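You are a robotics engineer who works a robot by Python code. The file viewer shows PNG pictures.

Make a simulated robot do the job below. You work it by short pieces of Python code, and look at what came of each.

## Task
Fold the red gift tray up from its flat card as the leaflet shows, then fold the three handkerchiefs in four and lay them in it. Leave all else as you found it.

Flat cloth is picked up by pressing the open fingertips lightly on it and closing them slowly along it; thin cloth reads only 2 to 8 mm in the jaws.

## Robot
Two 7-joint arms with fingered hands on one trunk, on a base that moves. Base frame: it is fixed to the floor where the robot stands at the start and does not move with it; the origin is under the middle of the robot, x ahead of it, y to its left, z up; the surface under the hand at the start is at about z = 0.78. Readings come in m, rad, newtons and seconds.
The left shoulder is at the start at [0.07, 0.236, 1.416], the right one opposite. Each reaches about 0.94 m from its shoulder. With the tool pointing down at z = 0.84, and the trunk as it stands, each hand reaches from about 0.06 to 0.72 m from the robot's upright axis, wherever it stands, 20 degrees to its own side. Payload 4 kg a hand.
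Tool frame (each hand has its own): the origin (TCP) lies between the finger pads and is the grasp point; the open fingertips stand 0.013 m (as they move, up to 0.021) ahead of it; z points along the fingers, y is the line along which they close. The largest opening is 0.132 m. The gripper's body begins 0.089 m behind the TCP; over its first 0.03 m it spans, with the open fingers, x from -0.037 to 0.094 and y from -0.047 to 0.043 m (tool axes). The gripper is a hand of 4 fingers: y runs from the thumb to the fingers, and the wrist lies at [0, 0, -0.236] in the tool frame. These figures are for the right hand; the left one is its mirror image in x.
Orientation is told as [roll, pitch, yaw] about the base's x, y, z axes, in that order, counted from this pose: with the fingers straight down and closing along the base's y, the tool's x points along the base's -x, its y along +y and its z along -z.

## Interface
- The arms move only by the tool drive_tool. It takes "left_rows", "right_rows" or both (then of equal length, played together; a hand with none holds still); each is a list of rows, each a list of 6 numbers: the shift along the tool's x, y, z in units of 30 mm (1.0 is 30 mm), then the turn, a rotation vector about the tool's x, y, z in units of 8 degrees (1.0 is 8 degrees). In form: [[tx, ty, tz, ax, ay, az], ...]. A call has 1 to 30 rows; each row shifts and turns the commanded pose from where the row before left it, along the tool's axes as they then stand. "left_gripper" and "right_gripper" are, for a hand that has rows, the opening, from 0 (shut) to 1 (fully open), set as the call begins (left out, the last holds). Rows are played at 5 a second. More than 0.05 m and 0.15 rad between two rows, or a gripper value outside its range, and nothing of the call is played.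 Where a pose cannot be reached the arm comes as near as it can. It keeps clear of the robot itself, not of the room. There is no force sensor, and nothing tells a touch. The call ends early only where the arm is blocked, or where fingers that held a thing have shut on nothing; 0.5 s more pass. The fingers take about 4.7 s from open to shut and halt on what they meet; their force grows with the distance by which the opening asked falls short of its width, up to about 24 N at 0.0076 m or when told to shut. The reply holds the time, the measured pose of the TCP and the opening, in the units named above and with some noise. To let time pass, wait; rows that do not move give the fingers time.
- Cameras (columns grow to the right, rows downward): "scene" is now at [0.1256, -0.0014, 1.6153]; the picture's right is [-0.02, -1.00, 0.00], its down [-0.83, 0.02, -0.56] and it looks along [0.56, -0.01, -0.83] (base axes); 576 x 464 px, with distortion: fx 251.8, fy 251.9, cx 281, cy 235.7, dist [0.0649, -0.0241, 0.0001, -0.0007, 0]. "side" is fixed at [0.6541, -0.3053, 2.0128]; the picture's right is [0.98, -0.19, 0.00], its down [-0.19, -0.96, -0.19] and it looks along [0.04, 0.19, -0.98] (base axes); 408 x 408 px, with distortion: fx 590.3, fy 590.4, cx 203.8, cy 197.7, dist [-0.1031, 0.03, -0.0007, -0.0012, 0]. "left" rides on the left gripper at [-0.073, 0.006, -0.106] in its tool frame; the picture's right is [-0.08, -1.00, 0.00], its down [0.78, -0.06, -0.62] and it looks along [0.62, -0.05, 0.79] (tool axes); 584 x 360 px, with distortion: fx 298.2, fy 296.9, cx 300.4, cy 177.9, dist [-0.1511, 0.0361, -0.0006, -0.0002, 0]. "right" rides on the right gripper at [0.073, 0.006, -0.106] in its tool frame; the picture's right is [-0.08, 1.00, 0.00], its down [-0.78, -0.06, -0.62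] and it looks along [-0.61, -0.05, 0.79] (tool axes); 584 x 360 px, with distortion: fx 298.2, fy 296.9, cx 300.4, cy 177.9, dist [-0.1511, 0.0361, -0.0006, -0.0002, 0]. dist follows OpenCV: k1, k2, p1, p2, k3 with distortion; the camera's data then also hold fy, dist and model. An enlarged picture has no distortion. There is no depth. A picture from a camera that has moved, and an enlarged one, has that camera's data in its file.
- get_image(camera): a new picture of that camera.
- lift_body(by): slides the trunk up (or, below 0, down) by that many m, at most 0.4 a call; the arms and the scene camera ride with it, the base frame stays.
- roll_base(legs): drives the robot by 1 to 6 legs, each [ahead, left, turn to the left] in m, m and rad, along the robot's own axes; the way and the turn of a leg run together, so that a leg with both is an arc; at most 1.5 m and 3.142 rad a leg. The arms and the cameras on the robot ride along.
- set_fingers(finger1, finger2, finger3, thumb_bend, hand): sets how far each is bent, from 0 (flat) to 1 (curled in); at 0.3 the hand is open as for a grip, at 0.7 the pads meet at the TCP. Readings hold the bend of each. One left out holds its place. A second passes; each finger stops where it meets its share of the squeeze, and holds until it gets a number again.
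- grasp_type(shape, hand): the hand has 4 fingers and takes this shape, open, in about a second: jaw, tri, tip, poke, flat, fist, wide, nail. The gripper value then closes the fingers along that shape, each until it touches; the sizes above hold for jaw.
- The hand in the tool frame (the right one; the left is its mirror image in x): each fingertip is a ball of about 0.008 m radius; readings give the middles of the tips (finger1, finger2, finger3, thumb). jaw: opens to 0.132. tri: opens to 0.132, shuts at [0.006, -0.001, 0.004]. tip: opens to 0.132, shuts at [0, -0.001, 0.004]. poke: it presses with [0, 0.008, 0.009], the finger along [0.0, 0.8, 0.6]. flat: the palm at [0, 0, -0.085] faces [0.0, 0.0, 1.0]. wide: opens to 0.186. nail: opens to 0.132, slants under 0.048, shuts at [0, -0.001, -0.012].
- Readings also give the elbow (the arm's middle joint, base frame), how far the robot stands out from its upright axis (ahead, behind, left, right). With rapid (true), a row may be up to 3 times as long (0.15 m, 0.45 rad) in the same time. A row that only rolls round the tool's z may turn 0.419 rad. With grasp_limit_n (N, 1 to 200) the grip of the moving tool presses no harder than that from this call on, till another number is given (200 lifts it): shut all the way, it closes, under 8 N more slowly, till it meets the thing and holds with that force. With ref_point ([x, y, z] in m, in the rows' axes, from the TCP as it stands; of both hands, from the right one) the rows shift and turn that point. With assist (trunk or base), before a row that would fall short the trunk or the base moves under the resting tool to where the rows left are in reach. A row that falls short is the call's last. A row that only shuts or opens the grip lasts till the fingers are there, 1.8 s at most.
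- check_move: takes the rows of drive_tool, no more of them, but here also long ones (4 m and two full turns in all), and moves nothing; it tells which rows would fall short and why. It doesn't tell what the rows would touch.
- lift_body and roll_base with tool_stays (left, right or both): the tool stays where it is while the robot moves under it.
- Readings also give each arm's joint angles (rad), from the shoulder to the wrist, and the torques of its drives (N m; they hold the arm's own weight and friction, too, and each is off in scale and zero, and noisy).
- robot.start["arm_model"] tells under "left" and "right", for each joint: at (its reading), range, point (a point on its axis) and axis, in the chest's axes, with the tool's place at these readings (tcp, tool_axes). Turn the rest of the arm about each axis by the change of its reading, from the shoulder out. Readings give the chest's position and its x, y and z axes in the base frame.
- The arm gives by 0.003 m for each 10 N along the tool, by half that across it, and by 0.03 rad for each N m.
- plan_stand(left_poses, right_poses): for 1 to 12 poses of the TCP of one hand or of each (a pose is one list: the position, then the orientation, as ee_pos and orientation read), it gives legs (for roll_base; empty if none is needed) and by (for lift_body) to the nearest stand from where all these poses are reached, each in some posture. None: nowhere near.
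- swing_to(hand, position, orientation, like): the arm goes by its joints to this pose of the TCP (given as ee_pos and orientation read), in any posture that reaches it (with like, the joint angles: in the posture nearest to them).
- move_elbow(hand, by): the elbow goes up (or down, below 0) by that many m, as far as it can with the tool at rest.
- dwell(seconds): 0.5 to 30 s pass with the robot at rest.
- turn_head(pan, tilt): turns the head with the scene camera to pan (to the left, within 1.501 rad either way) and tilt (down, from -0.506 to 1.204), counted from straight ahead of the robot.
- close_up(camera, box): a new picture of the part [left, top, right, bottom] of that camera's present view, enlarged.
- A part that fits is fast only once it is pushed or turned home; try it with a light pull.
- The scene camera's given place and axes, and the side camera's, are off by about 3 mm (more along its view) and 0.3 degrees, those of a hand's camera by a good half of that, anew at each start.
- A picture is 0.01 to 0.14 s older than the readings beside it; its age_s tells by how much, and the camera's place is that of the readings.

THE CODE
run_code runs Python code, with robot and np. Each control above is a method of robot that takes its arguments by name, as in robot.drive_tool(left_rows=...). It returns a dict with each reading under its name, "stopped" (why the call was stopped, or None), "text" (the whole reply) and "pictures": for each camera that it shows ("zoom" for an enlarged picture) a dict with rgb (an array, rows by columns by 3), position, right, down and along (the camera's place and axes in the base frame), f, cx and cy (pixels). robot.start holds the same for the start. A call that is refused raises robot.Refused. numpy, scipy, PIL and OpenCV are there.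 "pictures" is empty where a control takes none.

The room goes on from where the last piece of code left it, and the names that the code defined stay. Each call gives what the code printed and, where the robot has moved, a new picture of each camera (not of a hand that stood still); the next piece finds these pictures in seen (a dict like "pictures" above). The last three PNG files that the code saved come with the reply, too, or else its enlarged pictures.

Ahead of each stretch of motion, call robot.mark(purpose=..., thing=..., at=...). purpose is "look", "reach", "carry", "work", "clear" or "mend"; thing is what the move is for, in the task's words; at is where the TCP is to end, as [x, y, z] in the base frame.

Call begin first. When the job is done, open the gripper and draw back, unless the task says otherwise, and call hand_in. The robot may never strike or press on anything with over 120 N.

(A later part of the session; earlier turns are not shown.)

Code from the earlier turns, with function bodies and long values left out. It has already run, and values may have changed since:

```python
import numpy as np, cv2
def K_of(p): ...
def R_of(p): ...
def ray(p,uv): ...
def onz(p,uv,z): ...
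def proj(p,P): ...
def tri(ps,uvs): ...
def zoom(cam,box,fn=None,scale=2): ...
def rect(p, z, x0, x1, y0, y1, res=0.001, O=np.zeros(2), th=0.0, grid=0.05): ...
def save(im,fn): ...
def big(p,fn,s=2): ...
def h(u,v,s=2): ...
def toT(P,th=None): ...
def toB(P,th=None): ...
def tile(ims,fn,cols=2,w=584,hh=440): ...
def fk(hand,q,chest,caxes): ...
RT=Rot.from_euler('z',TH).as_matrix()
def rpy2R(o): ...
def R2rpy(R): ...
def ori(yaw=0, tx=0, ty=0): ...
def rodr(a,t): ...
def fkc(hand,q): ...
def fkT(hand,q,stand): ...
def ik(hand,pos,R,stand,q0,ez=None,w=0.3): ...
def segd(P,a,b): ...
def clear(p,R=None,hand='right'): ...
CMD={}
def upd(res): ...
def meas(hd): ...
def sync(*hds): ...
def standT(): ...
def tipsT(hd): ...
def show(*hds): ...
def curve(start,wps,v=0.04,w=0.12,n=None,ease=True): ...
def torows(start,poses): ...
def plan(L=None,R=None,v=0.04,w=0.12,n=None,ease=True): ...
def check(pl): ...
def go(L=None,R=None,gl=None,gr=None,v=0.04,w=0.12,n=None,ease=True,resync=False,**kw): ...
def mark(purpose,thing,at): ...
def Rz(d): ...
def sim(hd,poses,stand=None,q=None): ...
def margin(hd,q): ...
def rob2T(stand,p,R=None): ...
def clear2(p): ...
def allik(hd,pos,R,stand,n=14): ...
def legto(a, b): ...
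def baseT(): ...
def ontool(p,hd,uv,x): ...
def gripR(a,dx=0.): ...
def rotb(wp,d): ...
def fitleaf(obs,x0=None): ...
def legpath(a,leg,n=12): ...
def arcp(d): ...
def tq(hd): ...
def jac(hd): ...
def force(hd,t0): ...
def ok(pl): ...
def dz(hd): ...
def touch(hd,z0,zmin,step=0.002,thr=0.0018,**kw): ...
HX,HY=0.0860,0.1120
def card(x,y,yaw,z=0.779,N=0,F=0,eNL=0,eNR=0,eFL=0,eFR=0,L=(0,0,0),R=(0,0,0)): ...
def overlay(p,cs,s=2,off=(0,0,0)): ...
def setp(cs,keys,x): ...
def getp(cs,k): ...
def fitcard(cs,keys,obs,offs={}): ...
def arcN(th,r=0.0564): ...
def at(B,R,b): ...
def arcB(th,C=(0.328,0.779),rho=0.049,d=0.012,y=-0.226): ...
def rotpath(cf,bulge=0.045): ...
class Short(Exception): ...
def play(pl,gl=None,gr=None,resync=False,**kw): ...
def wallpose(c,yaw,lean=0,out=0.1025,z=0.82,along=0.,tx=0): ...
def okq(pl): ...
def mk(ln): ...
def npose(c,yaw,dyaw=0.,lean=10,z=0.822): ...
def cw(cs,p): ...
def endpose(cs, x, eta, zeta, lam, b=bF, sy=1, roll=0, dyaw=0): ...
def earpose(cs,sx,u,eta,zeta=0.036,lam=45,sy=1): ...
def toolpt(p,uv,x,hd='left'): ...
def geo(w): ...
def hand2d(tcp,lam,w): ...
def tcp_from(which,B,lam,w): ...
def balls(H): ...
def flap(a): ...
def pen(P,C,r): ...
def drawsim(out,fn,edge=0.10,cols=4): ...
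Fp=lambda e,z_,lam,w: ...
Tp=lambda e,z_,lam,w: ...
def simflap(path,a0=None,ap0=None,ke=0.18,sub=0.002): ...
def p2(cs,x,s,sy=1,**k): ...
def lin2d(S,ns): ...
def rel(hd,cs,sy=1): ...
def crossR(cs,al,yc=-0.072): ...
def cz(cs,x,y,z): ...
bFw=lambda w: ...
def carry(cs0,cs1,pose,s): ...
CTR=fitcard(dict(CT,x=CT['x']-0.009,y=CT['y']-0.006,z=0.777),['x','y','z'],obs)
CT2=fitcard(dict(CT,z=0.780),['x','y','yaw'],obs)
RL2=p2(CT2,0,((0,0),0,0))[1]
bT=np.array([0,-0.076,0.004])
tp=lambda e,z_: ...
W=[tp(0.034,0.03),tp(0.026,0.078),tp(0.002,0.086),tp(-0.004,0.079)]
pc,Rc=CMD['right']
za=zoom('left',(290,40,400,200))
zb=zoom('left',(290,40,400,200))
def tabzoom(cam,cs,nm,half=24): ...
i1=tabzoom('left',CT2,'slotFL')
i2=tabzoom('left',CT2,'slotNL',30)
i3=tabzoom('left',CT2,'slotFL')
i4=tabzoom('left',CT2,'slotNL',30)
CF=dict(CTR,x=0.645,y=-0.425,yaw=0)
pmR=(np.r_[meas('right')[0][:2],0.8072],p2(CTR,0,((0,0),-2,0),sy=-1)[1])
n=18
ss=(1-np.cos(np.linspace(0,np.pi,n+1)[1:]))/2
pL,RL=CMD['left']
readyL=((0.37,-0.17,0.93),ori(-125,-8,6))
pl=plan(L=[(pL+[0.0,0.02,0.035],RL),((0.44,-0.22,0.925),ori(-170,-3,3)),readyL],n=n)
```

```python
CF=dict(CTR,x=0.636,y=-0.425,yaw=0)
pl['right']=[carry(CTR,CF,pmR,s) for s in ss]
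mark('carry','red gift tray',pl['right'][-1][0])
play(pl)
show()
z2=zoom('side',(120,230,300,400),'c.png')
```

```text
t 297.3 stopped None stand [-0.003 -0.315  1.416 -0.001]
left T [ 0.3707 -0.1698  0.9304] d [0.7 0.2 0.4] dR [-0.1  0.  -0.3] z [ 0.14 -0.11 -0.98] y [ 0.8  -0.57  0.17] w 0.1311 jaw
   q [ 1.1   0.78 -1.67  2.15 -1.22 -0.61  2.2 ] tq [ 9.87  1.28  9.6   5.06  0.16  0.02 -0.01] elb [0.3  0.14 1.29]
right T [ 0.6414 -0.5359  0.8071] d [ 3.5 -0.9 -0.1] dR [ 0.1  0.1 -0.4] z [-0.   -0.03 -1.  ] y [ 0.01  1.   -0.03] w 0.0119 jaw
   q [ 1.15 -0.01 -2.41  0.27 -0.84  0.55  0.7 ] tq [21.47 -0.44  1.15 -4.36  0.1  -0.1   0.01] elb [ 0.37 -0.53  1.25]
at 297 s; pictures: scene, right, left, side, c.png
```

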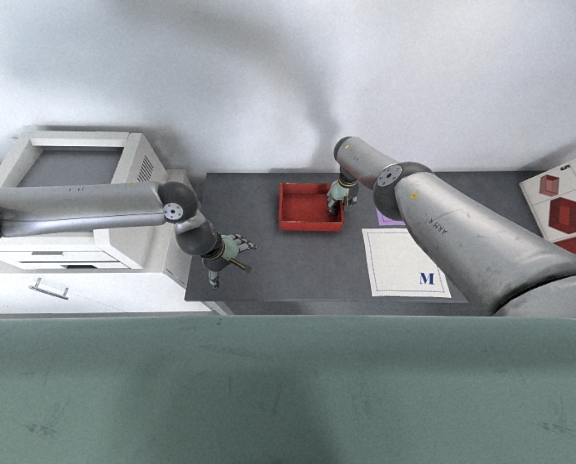

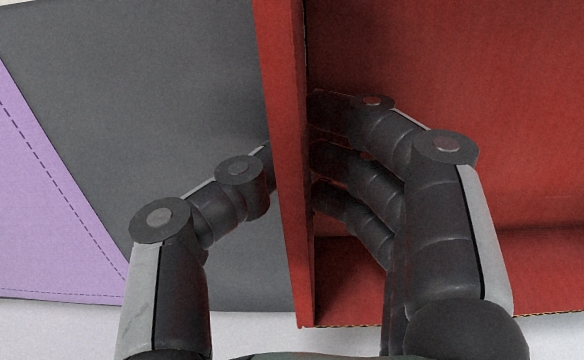

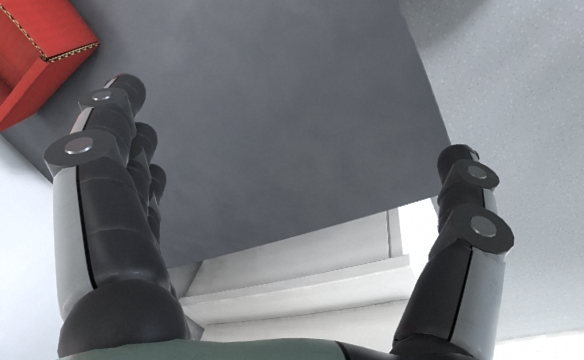

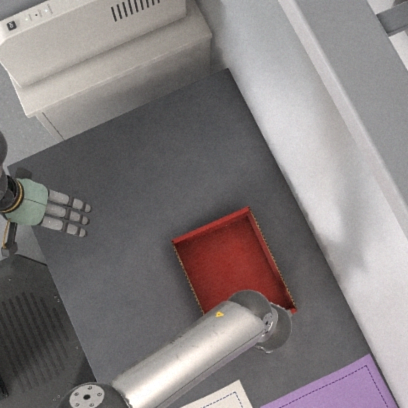

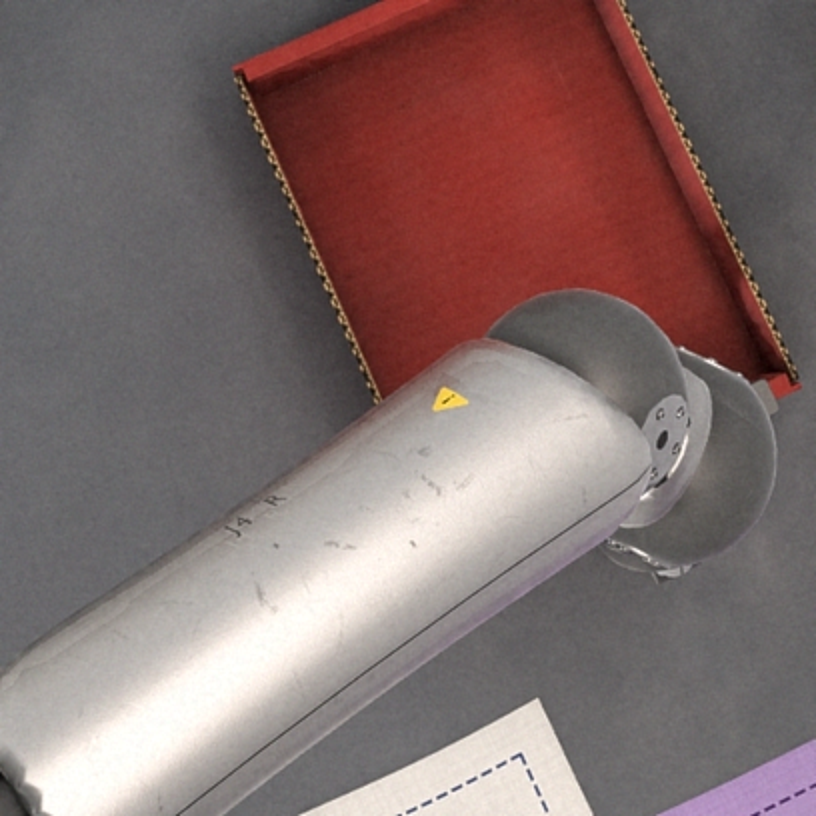

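```python
r_=rel('right',CF,-1); print(r_)
CF['y']-= (r_[3,1]-0.0105); CF['x']+=r_[3,0]-0.002
RR2=p2(CF,0,((0,0),0,0),sy=-1)[1]
tpr=lambda e,z_,x=-0.004: at(cz(CF,x,-HY-e,z_),RR2,bT)
pc,Rc=CMD['right']
seq=[(pc,Rc)]*3+plan(R=[(pc+[-0.002,0,0.03],RR2),(np.r_[pc[:2],0.868]+[-0.003,0.01,0],RR2),(tpr(-0.004,0.087)[0],RR2),tpr(-0.004,0.082)],n=20)['right']
mark('work','red gift tray inner wall',tpr(-0.004,0.0735)[0])
play({'right':seq},gr=1.0)
show('right'); print(rel('right',CF,-1))
zr=zoom('right',(20,0,300,260),'a.png'); save(overlay(zr,dict(CF,R=[90,90,94],eNR=90,eFR=90,N=88,F=87)),'b.png')
```

```text
[[-0.0174 -0.0125  0.0257]
 [ 0.0055 -0.0118  0.0266]
 [ 0.0283 -0.0111  0.0264]
 [ 0.0052  0.0086  0.028 ]]
t 304.8 stopped None stand [-0.002 -0.315  1.416 -0.001]
right T [ 0.6379 -0.4556  0.8637] d [ 2.7 -0.5  0.2] dR [ 0.1  0.1 -0.1] z [-0.  0. -1.] y [0. 1. 0.] w 0.1319 jaw
   q [ 1.31  0.07 -2.1   0.64 -1.02  0.26  0.72] tq [23.37 -0.36  4.1  -2.43  0.07 -0.05  0.05] elb [ 0.4  -0.55  1.31]
[[-0.0243 -0.1535  0.0813]
 [-0.0008 -0.1535  0.0813]
 [ 0.0222 -0.154   0.0802]
 [-0.0013 -0.0029  0.0821]]
at 305 s; pictures: scene, right, side, a.png, b.png
```

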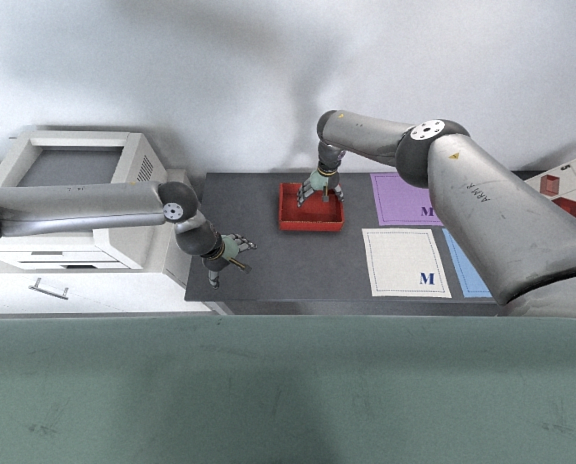

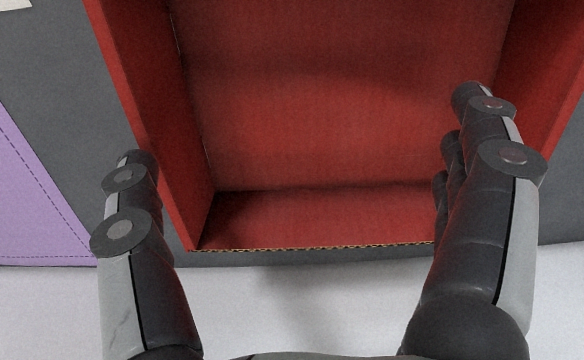

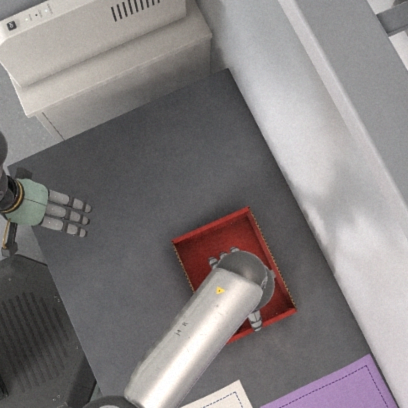

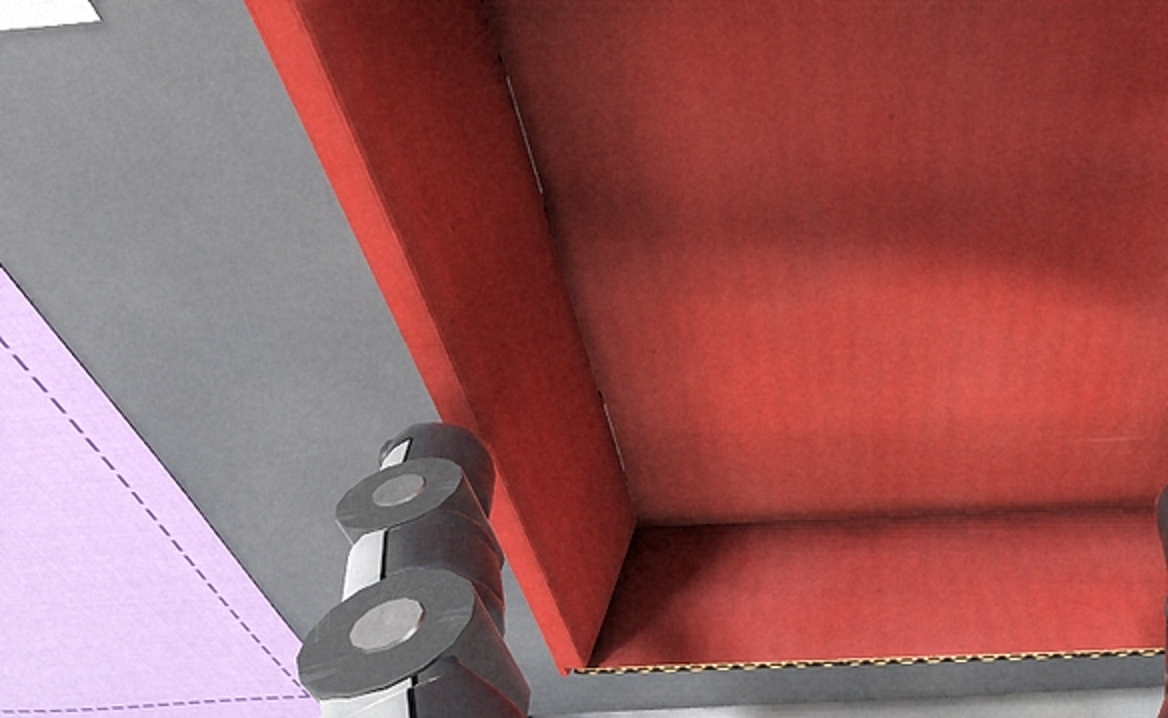

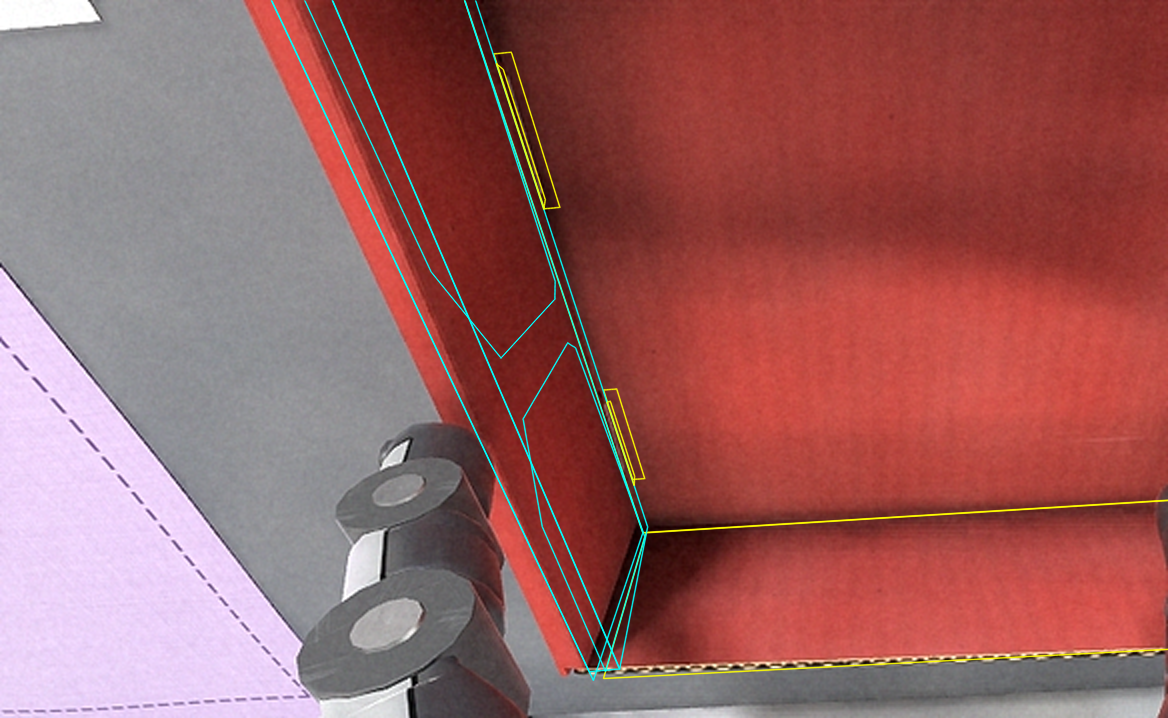

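```python
E=[]
for uv in [(300,0),(470,410),(243,0),(437,410)]:
    P=RT.T@onz(zr,h(*uv),CF['z']+0.0655)[0]; q=(P-cz(CF,0,-HY,0)); E.append(-q[1]); print(uv,np.round(q,4))
e0=E[1]+0.002; print(e0)
i1=tabzoom('right',CF,'slotFR'); i2=tabzoom('right',CF,'slotNR',30)
go(R=[tpr(e0,0.077),tpr(e0,0.060)],n=6)
show('right'); print(rel('right',CF,-1))
mark('clear','red gift tray',tpr(e0,0.09)[0])
go(R=[tpr(e0,0.09)],n=4)
i3=tabzoom('right',CF,'slotFR'); i4=tabzoom('right',CF,'slotNR',30)
tile([i1,i2,i3,i4],'a.png',w=700,hh=440)
```

```text
(300, 0) [-0.0752  0.0046  0.0655]
(470, 410) [-0.0051  0.0013  0.0655]
(243, 0) [-0.0759 -0.0038  0.0655]
(437, 410) [-0.0057 -0.0055  0.0655]
0.000667021417737999
t 306.5 stopped None stand [-0.004 -0.314  1.416 -0.001]
right T [ 0.6384 -0.4602  0.8476] d [ 3.2 -0.5  6.1] dR [-1.9 -0.2 -0.3] z [ 0.   -0.03 -1.  ] y [ 0.    1.   -0.03] w 0.1308 jaw
   q [ 1.26 -0.   -2.17  0.5  -1.    0.3   0.7 ] tq [15.93 -0.95  2.15 -1.95  0.69  0.56 -0.01] elb [ 0.39 -0.52  1.3 ]
[[-0.0235 -0.1487  0.0626]
 [-0.     -0.1486  0.0627]
 [ 0.023  -0.149   0.0617]
 [-0.0016  0.0054  0.071 ]]
at 308 s; pictures: scene, right, side, a.png
```

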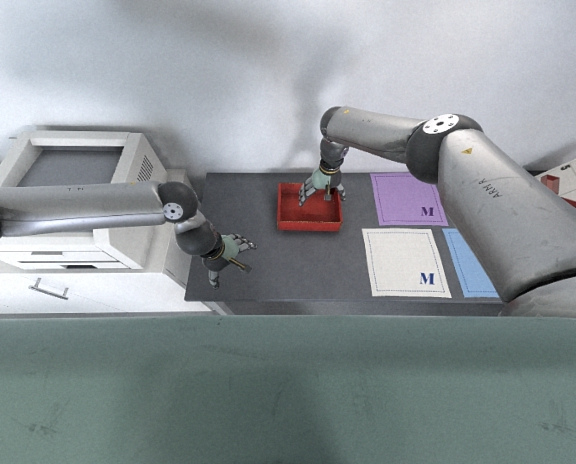

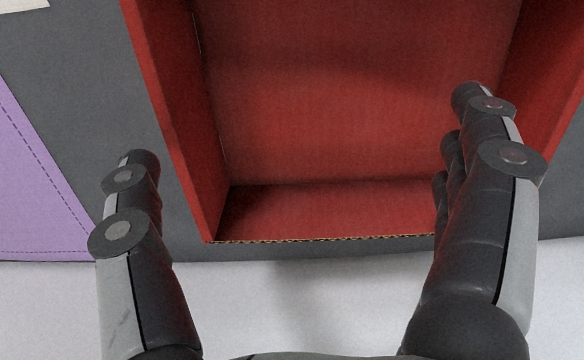

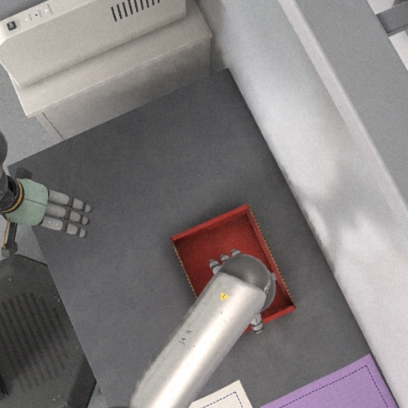

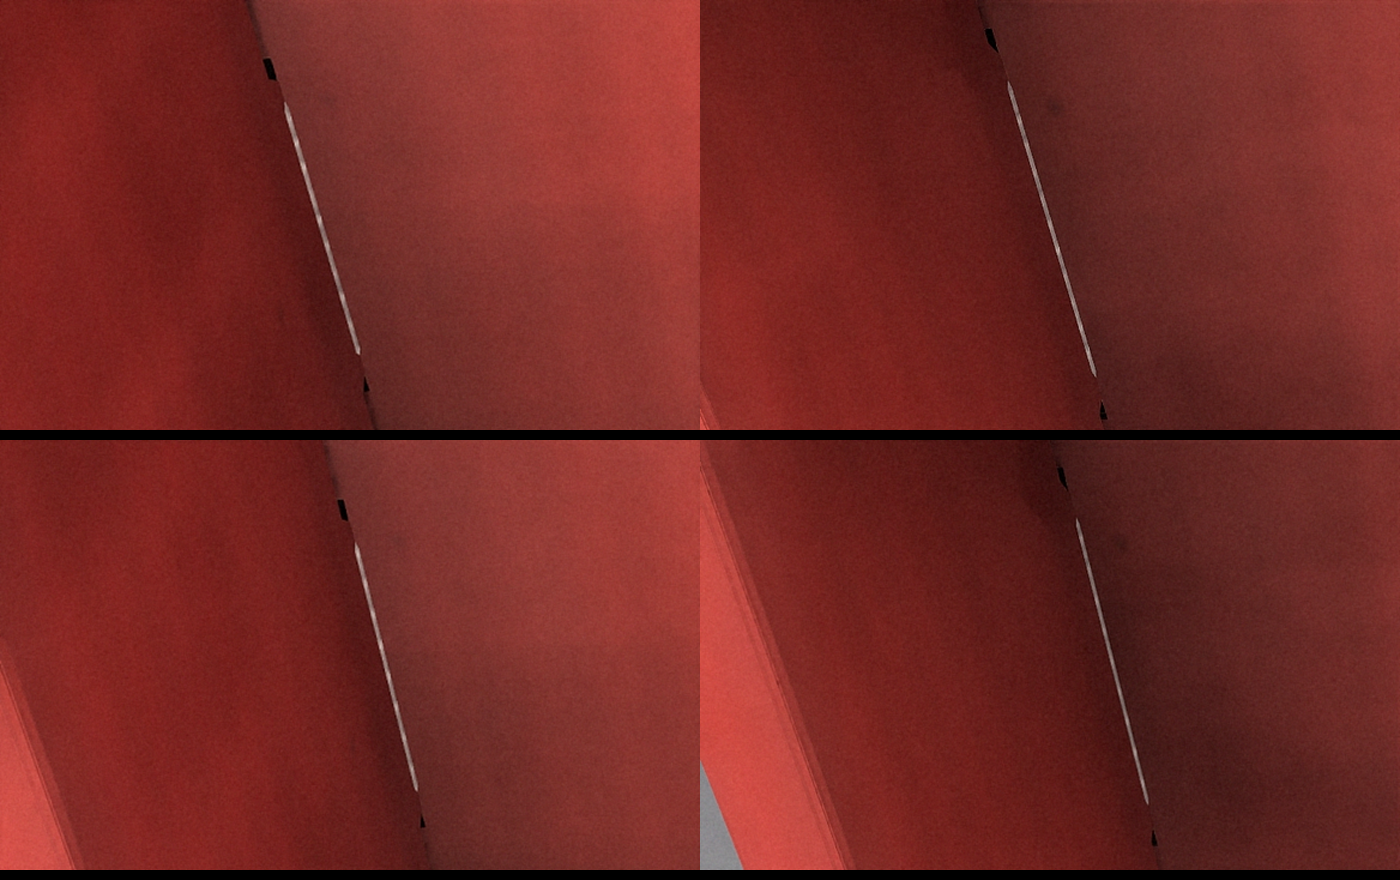

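```python
zr=zoom('right',(20,0,300,260),'a.png')
```

```text
at 308 s; pictures: a.png
```

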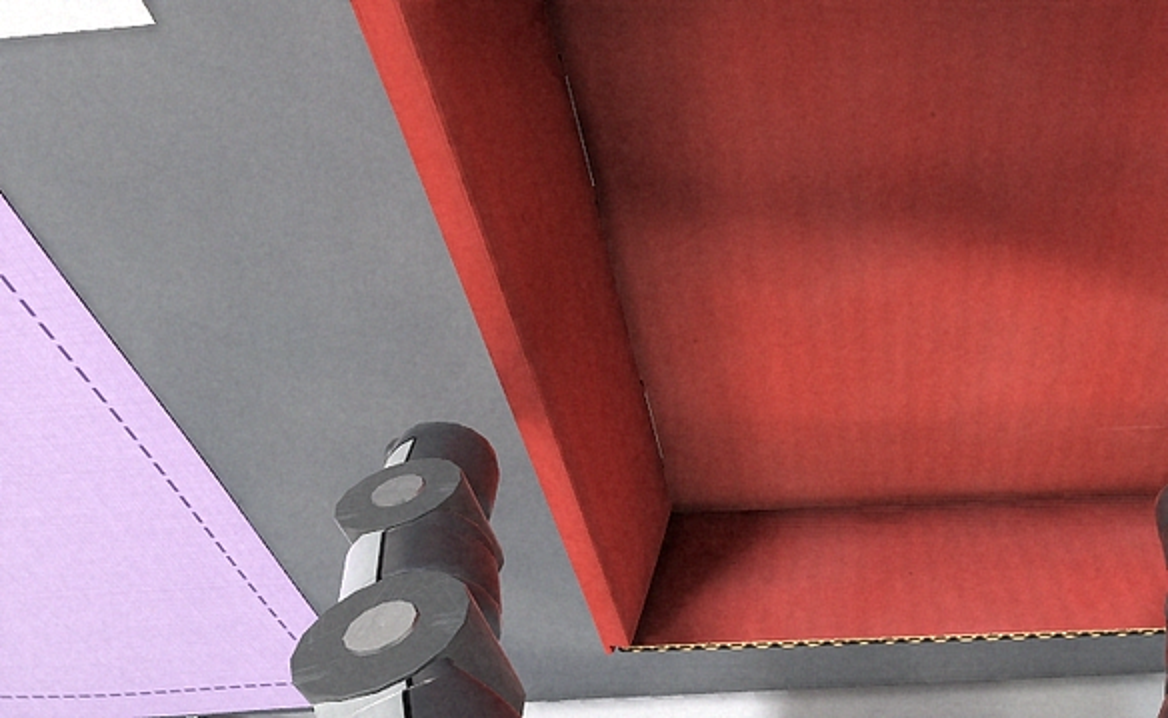

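```python
obs=[(zr,'slotNR',1,h(562,55)),(zr,'slotNR',0,h(598,203)),(zr,'slotFR',0,h(644,379)),(zr,'slotFR',1,h(664,465))]
CF2=fitcard(dict(CF,y=CF['y']+0.005),['x','y','z','yaw'],obs)
for uv in [(406,0),(545,415),(628,645),(352,0),(513,415),(608,648)]:
    P=RT.T@onz(zr,h(*uv),CF2['z']+0.0648)[0]; q=(P-cz(CF2,0,-HY,0))@Rz(CF2['yaw']); print(uv,np.round(q,4))
print(rel('right',CF2,-1))
```

```text
{'x': np.float64(0.643), 'y': np.float64(-0.4218), 'yaw': np.float64(-1.6869), 'z': np.float64(0.7759), 'N': np.float64(92.9643), 'F': np.float64(85.3354), 'L': array([90, 90, 92]), 'eNL': np.int64(90), 'eFL': np.int64(90)} res mm [-0.1  0.   0.2  0.  -0.4 -0.2  0.2  0.2]
(406, 0) [-0.0763  0.0062  0.0648]
(545, 415) [0.0012 0.0046 0.0648]
(628, 645) [0.0813 0.0046 0.0648]
(352, 0) [-0.0767 -0.0024  0.0648]
(513, 415) [ 0.0008 -0.0027  0.0648]
(608, 648) [ 0.0823 -0.0017  0.0648]
[[-0.0309 -0.1462  0.0913]
 [-0.0074 -0.147   0.0913]
 [ 0.0156 -0.1481  0.0903]
 [-0.0039  0.0017  0.0916]]
at 308 s; pictures: none, as the robot has not moved
```

```python
RR2=p2(CF2,0,((0,0),0,0),sy=-1)[1]
tpr=lambda e,z_,x=-0.002: at(cz(CF2,x,-HY-e,z_),RR2,bT)
mark('work','red gift tray inner wall',tpr(-0.004,0.073)[0])
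go(R=[tpr(-0.0045,0.081),tpr(-0.0045,0.074)],n=4)
print(rel('right',CF2,-1)[3])
go(R=[tpr(-0.008,0.060)],n=5)
show('right'); print(rel('right',CF2,-1)[3])
i1=tabzoom('right',CF2,'slotFR'); i2=tabzoom('right',CF2,'slotNR',30)
mark('clear','red gift tray',tpr(-0.004,0.09)[0])
go(R=[tpr(-0.0045,0.074),tpr(-0.0045,0.092)],n=5)
i3=tabzoom('right',CF2,'slotFR'); i4=tabzoom('right',CF2,'slotNR',30)
tile([i1,i2,i3,i4],'a.png',w=700,hh=440)
```

```text
[-0.0009 -0.0031  0.0741]
t 310.9 stopped None stand [-0.004 -0.314  1.416 -0.001]
right T [ 0.6426 -0.4515  0.8481] d [ 2.4 -1.8  8.2] dR [-2.2  0.  -0.3] z [-0.   -0.04 -1.  ] y [ 0.03  1.   -0.04] w 0.1317 jaw
   q [ 1.23 -0.1  -2.25  0.34 -1.01  0.41  0.72] tq [14.34 -1.27  1.76 -1.95  0.86  0.67 -0.03] elb [ 0.38 -0.49  1.28]
[-0.     -0.0026  0.0739]
at 312 s; pictures: scene, right, side, a.png
```

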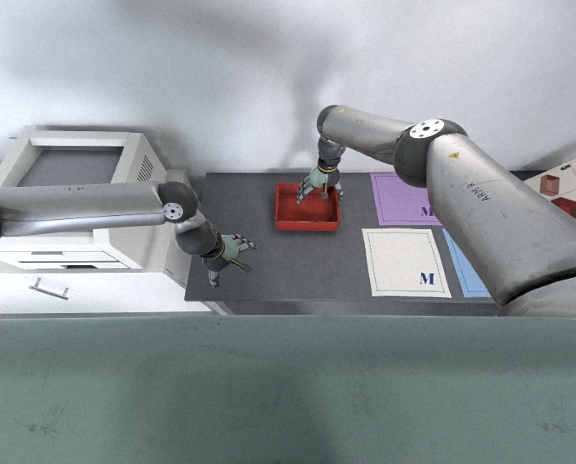

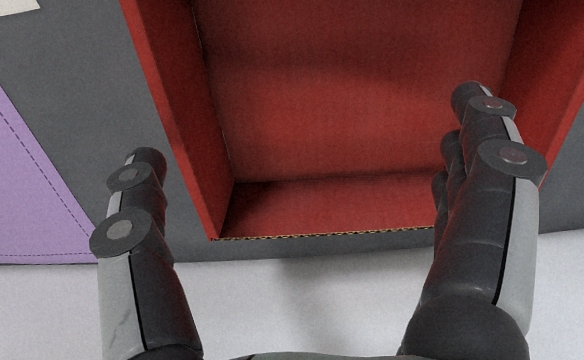

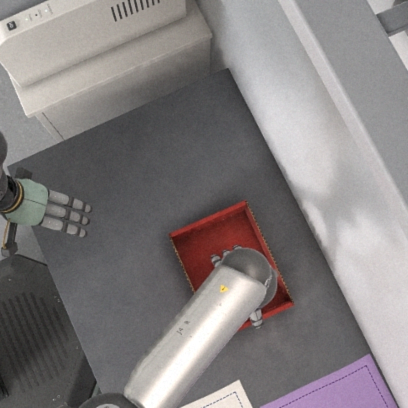

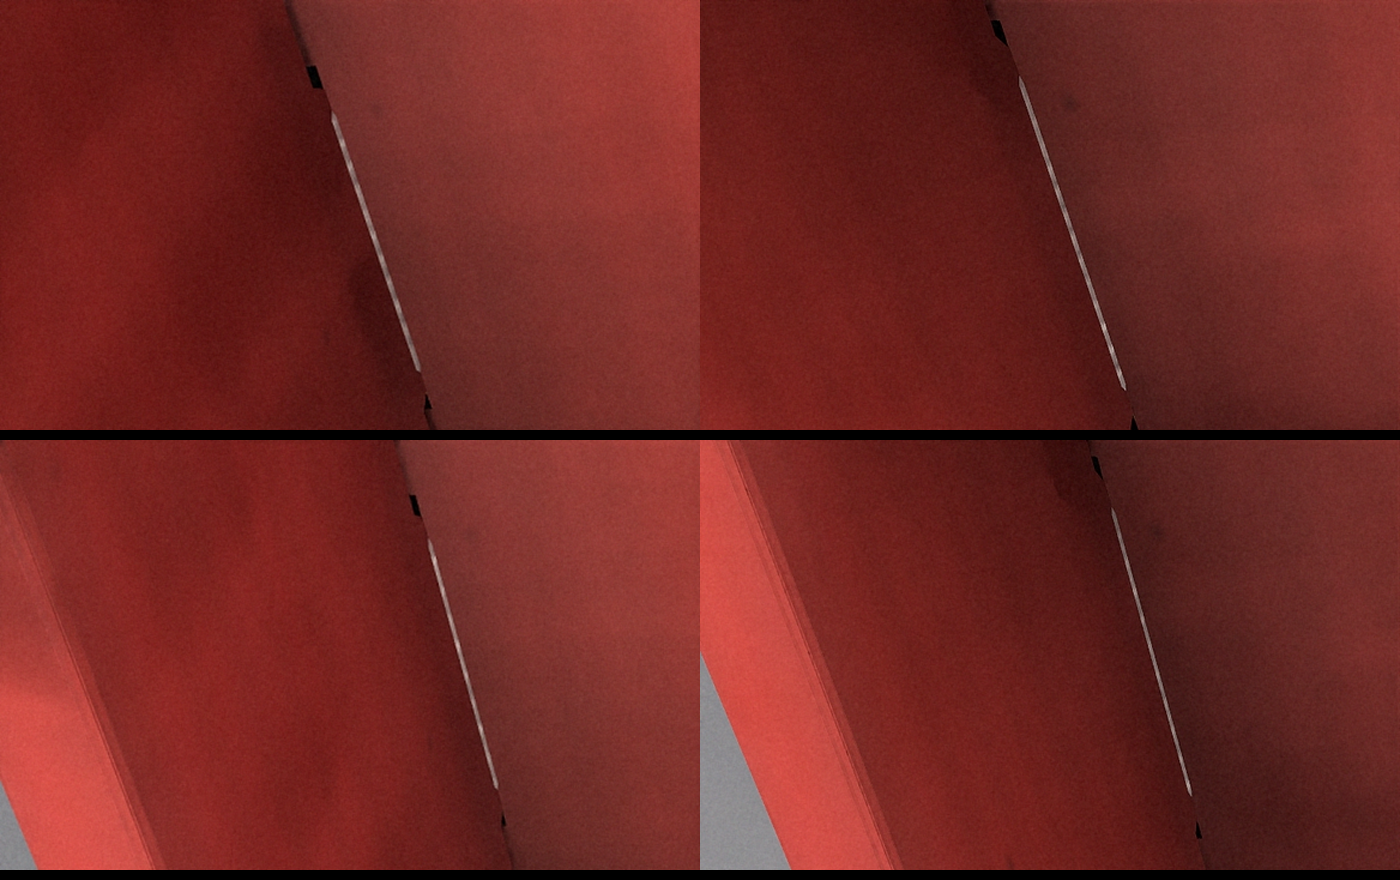

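```python
prr=robot.get_image(camera='right')['pictures']['right']
im=overlay(prr,dict(CF2,R=[90,90,94],eNR=90,eFR=90,N=88,F=87,y=CF2['y']+0.006))
for t in tipsT('right'):
    uv=(proj(prr,toB(t[None]))[0]+0.5)*2-0.5; d=(toB(t[None])[0]-prr['position'])@np.array(prr['along'])
    cv2.circle(im,(int(uv[0]),int(uv[1])),int(2*prr['f']*0.008/d),(0,255,0),1)
save(im,'a.png')
za=zoom('right',(470,0,570,110),'b.png'); zb=zoom('right',(70,120,260,260),'c.png')
```

```text
at 312 s; pictures: a.png, b.png, c.png
```

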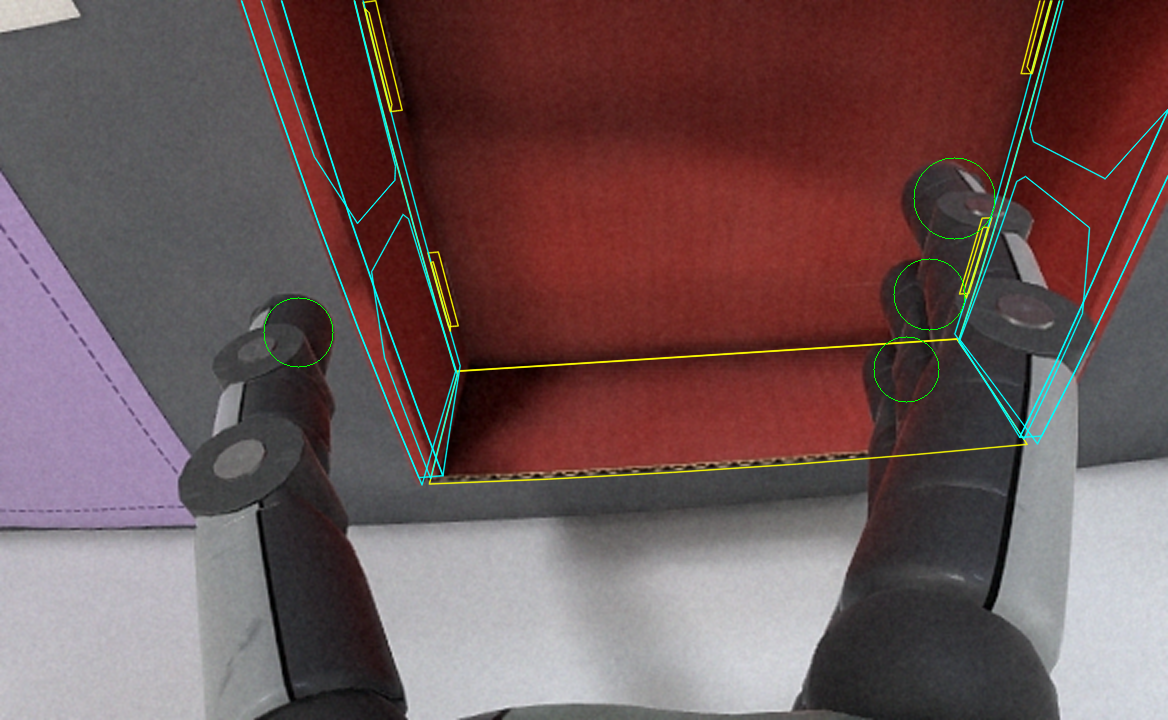

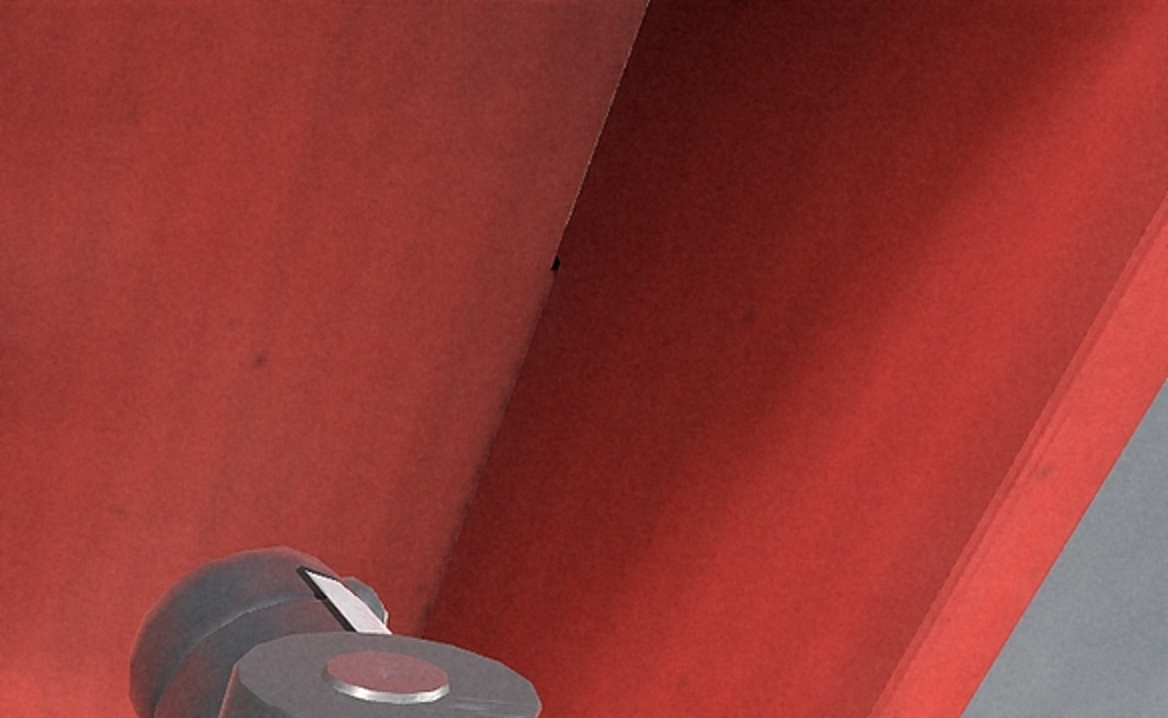

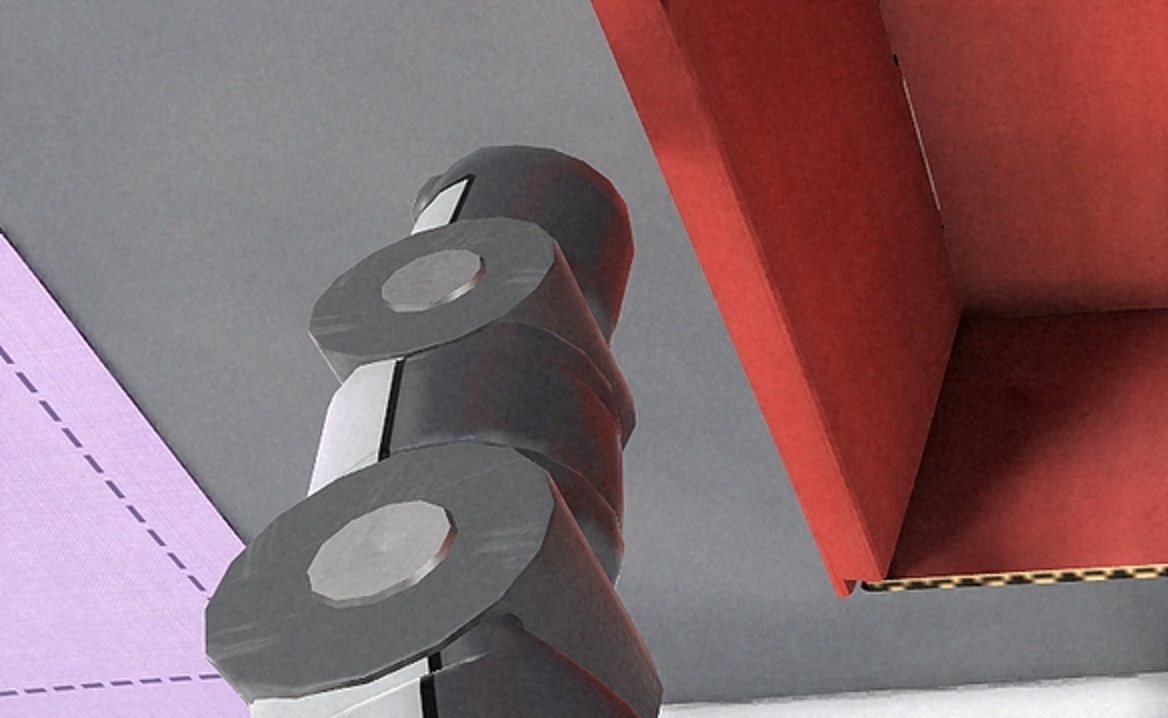

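```python
E=[]
for uv in [(668,0),(735,210),(884,578),(592,0),(683,215),(843,595)]:
    P=RT.T@onz(zb,h(*uv),CF2['z']+0.0652)[0]; q=(P-cz(CF2,0,-HY,0))@Rz(CF2['yaw']); print(uv,np.round(q,4)); E.append(-q[1])
e_in=E[1]-0.0023; e0=e_in+0.0008; print(e_in,e0)
mark('work','red gift tray inner wall',tpr(e0,0.073)[0])
go(R=[tpr(e0-0.0012,0.083),tpr(e0-0.0012,0.074)],n=4)
print(rel('right',CF2,-1)[3]); t0=tq('right')
go(R=[tpr(e0-0.005,0.057)],n=6)
show('right'); print(rel('right',CF2,-1)[3], force('right',t0))
CF3=dict(CF2,y=CF2['y']+0.005)
i1=tabzoom('right',CF3,'slotFR'); i2=tabzoom('right',CF3,'slotNR',30); i3=zoom('right',(70,100,260,260))['rgb']
tile([i1,i2,i3],'a.png',w=700,hh=440)
```

```text
(668, 0) [-0.0131  0.0137  0.0652]
(735, 210) [0.0143 0.0122 0.0652]
(884, 578) [0.0814 0.0133 0.0652]
(592, 0) [-0.0138  0.0055  0.0652]
(683, 215) [0.0145 0.0057 0.0652]
(843, 595) [0.0847 0.0061 0.0652]
-0.014530035442575973 -0.013730035442575972
[-0.0005 -0.0146  0.0751]
t 315.1 stopped None stand [-0.005 -0.313  1.416 -0.001]
right T [ 0.6433 -0.4411  0.8471] d [ 2.8 -2.1 10.2] dR [-2.7 -0.3 -0.4] z [ 0.01 -0.05 -1.  ] y [ 0.04  1.   -0.05] w 0.1319 jaw
   q [ 1.22 -0.15 -2.32  0.28 -0.99  0.47  0.75] tq [12.49 -0.96  1.54 -1.09  0.59  0.76  0.07] elb [ 0.37 -0.48  1.28]
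[ 0.0009 -0.0123  0.0738] [-0.3692 -1.0074 16.0011]
at 315 s; pictures: scene, right, side, a.png
```

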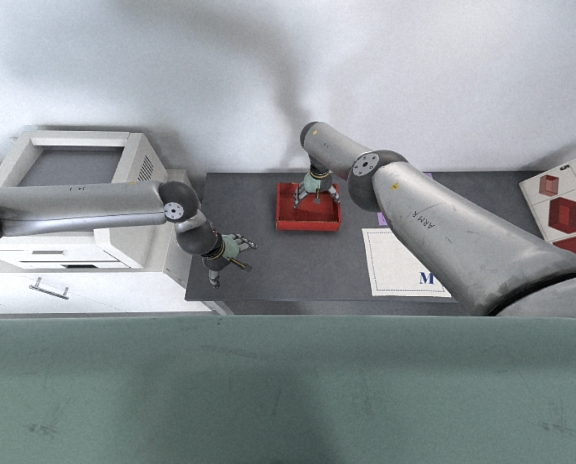

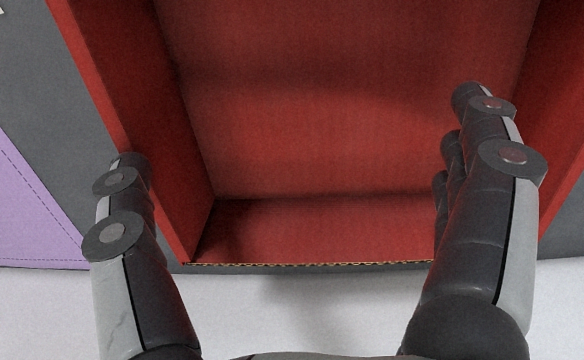

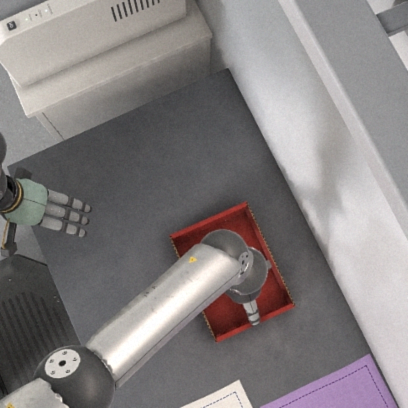

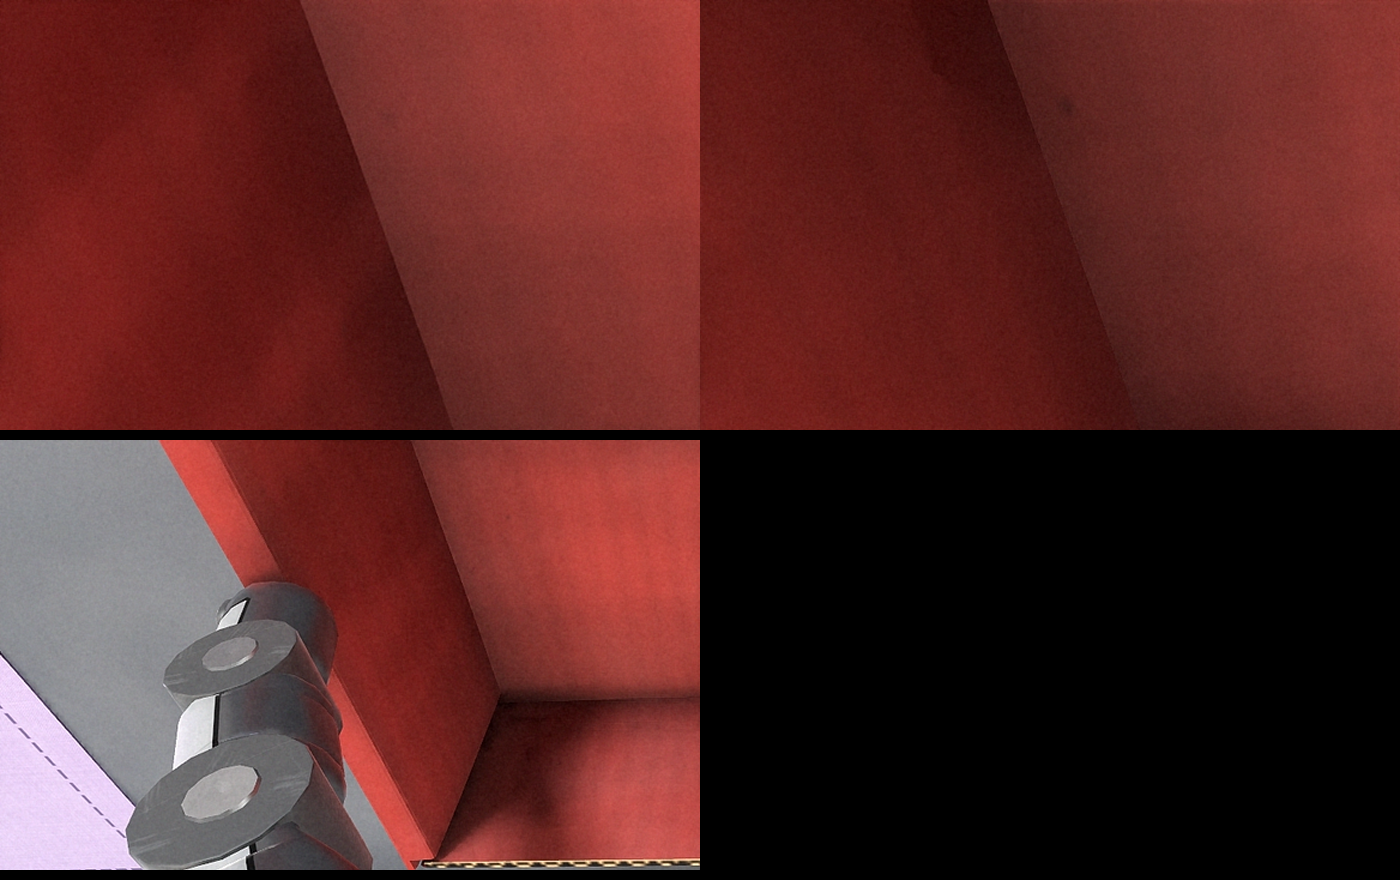

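```python
mark('clear','red gift tray',tpr(e0,0.095)[0])
go(R=[tpr(e0-0.0012,0.074),tpr(e0-0.0012,0.095)],n=6)
i1=tabzoom('right',CF3,'slotFR'); i2=tabzoom('right',CF3,'slotNR',30); i3=zoom('right',(470,0,570,110))['rgb']; i4=tabzoom('right',CF3,'slotNL',30)
tile([i1,i2,i3,i4],'a.png',w=700,hh=440)
```

```text
at 317 s; pictures: scene, right, side, a.png
```

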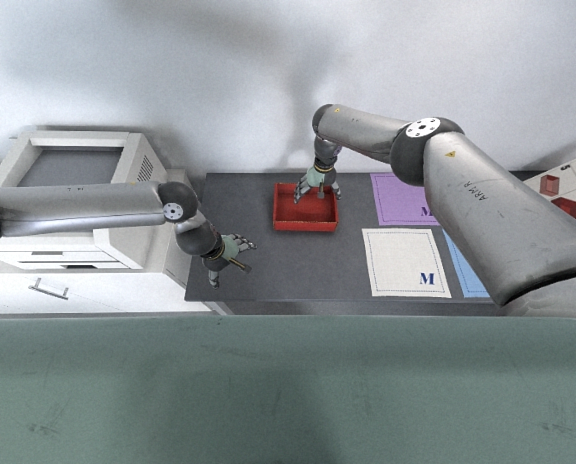

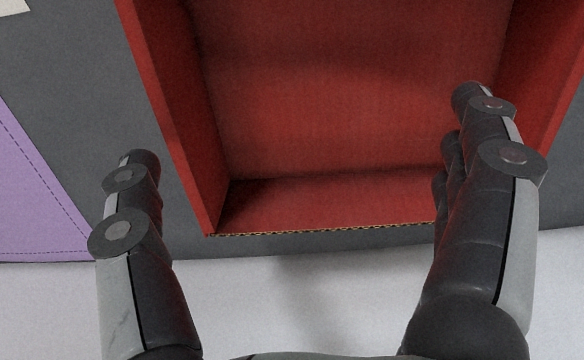

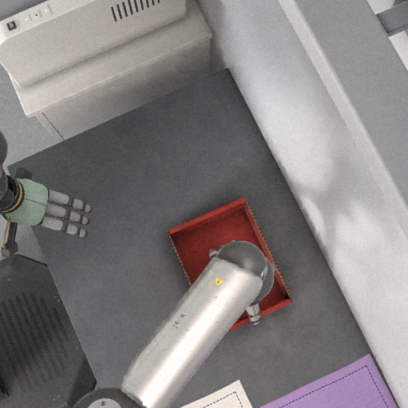

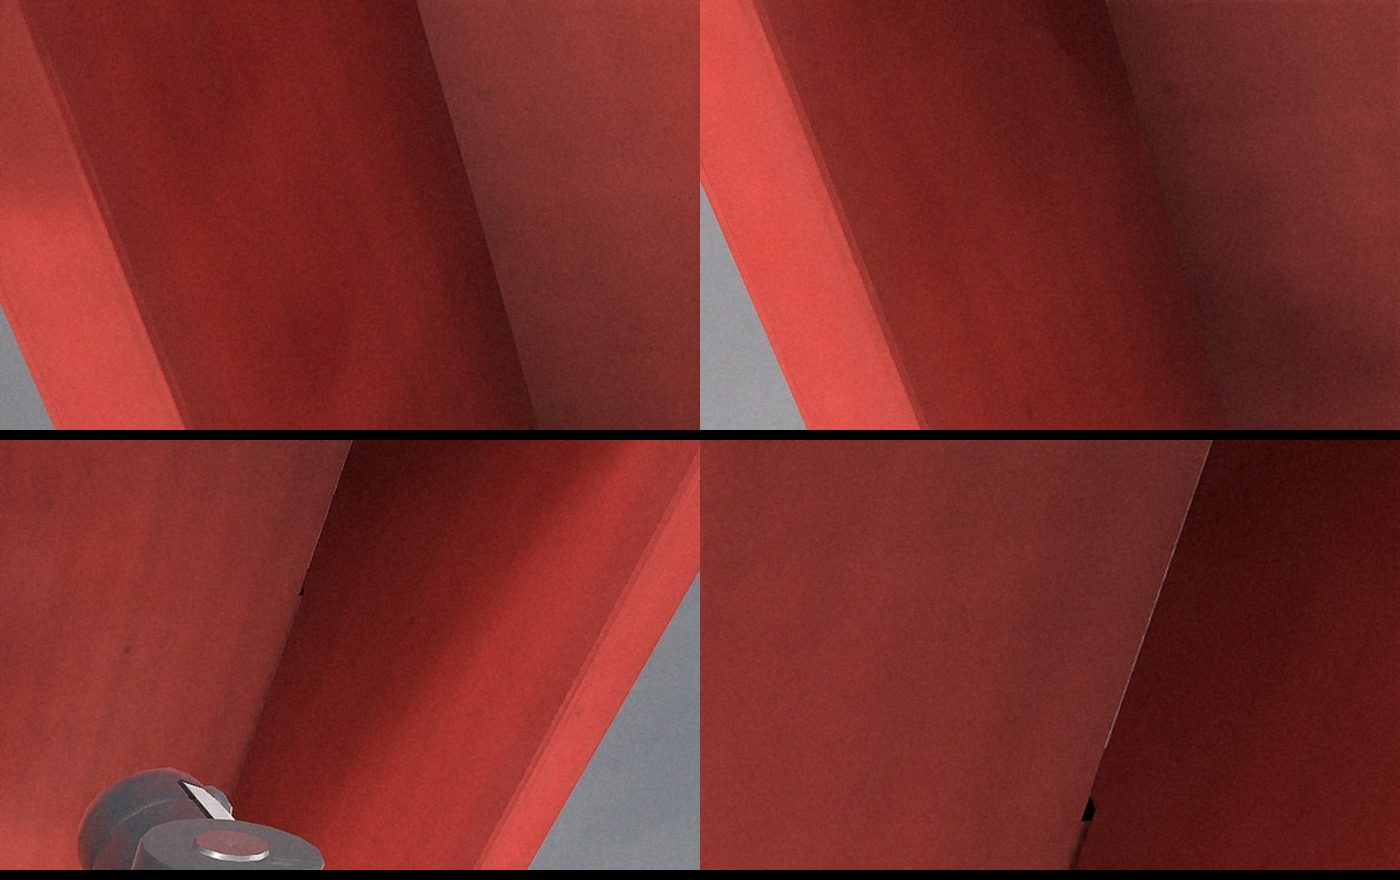

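```python
zb=zoom('right',(440,0,584,200),'a.png')
```

```text
at 317 s; pictures: a.png
```

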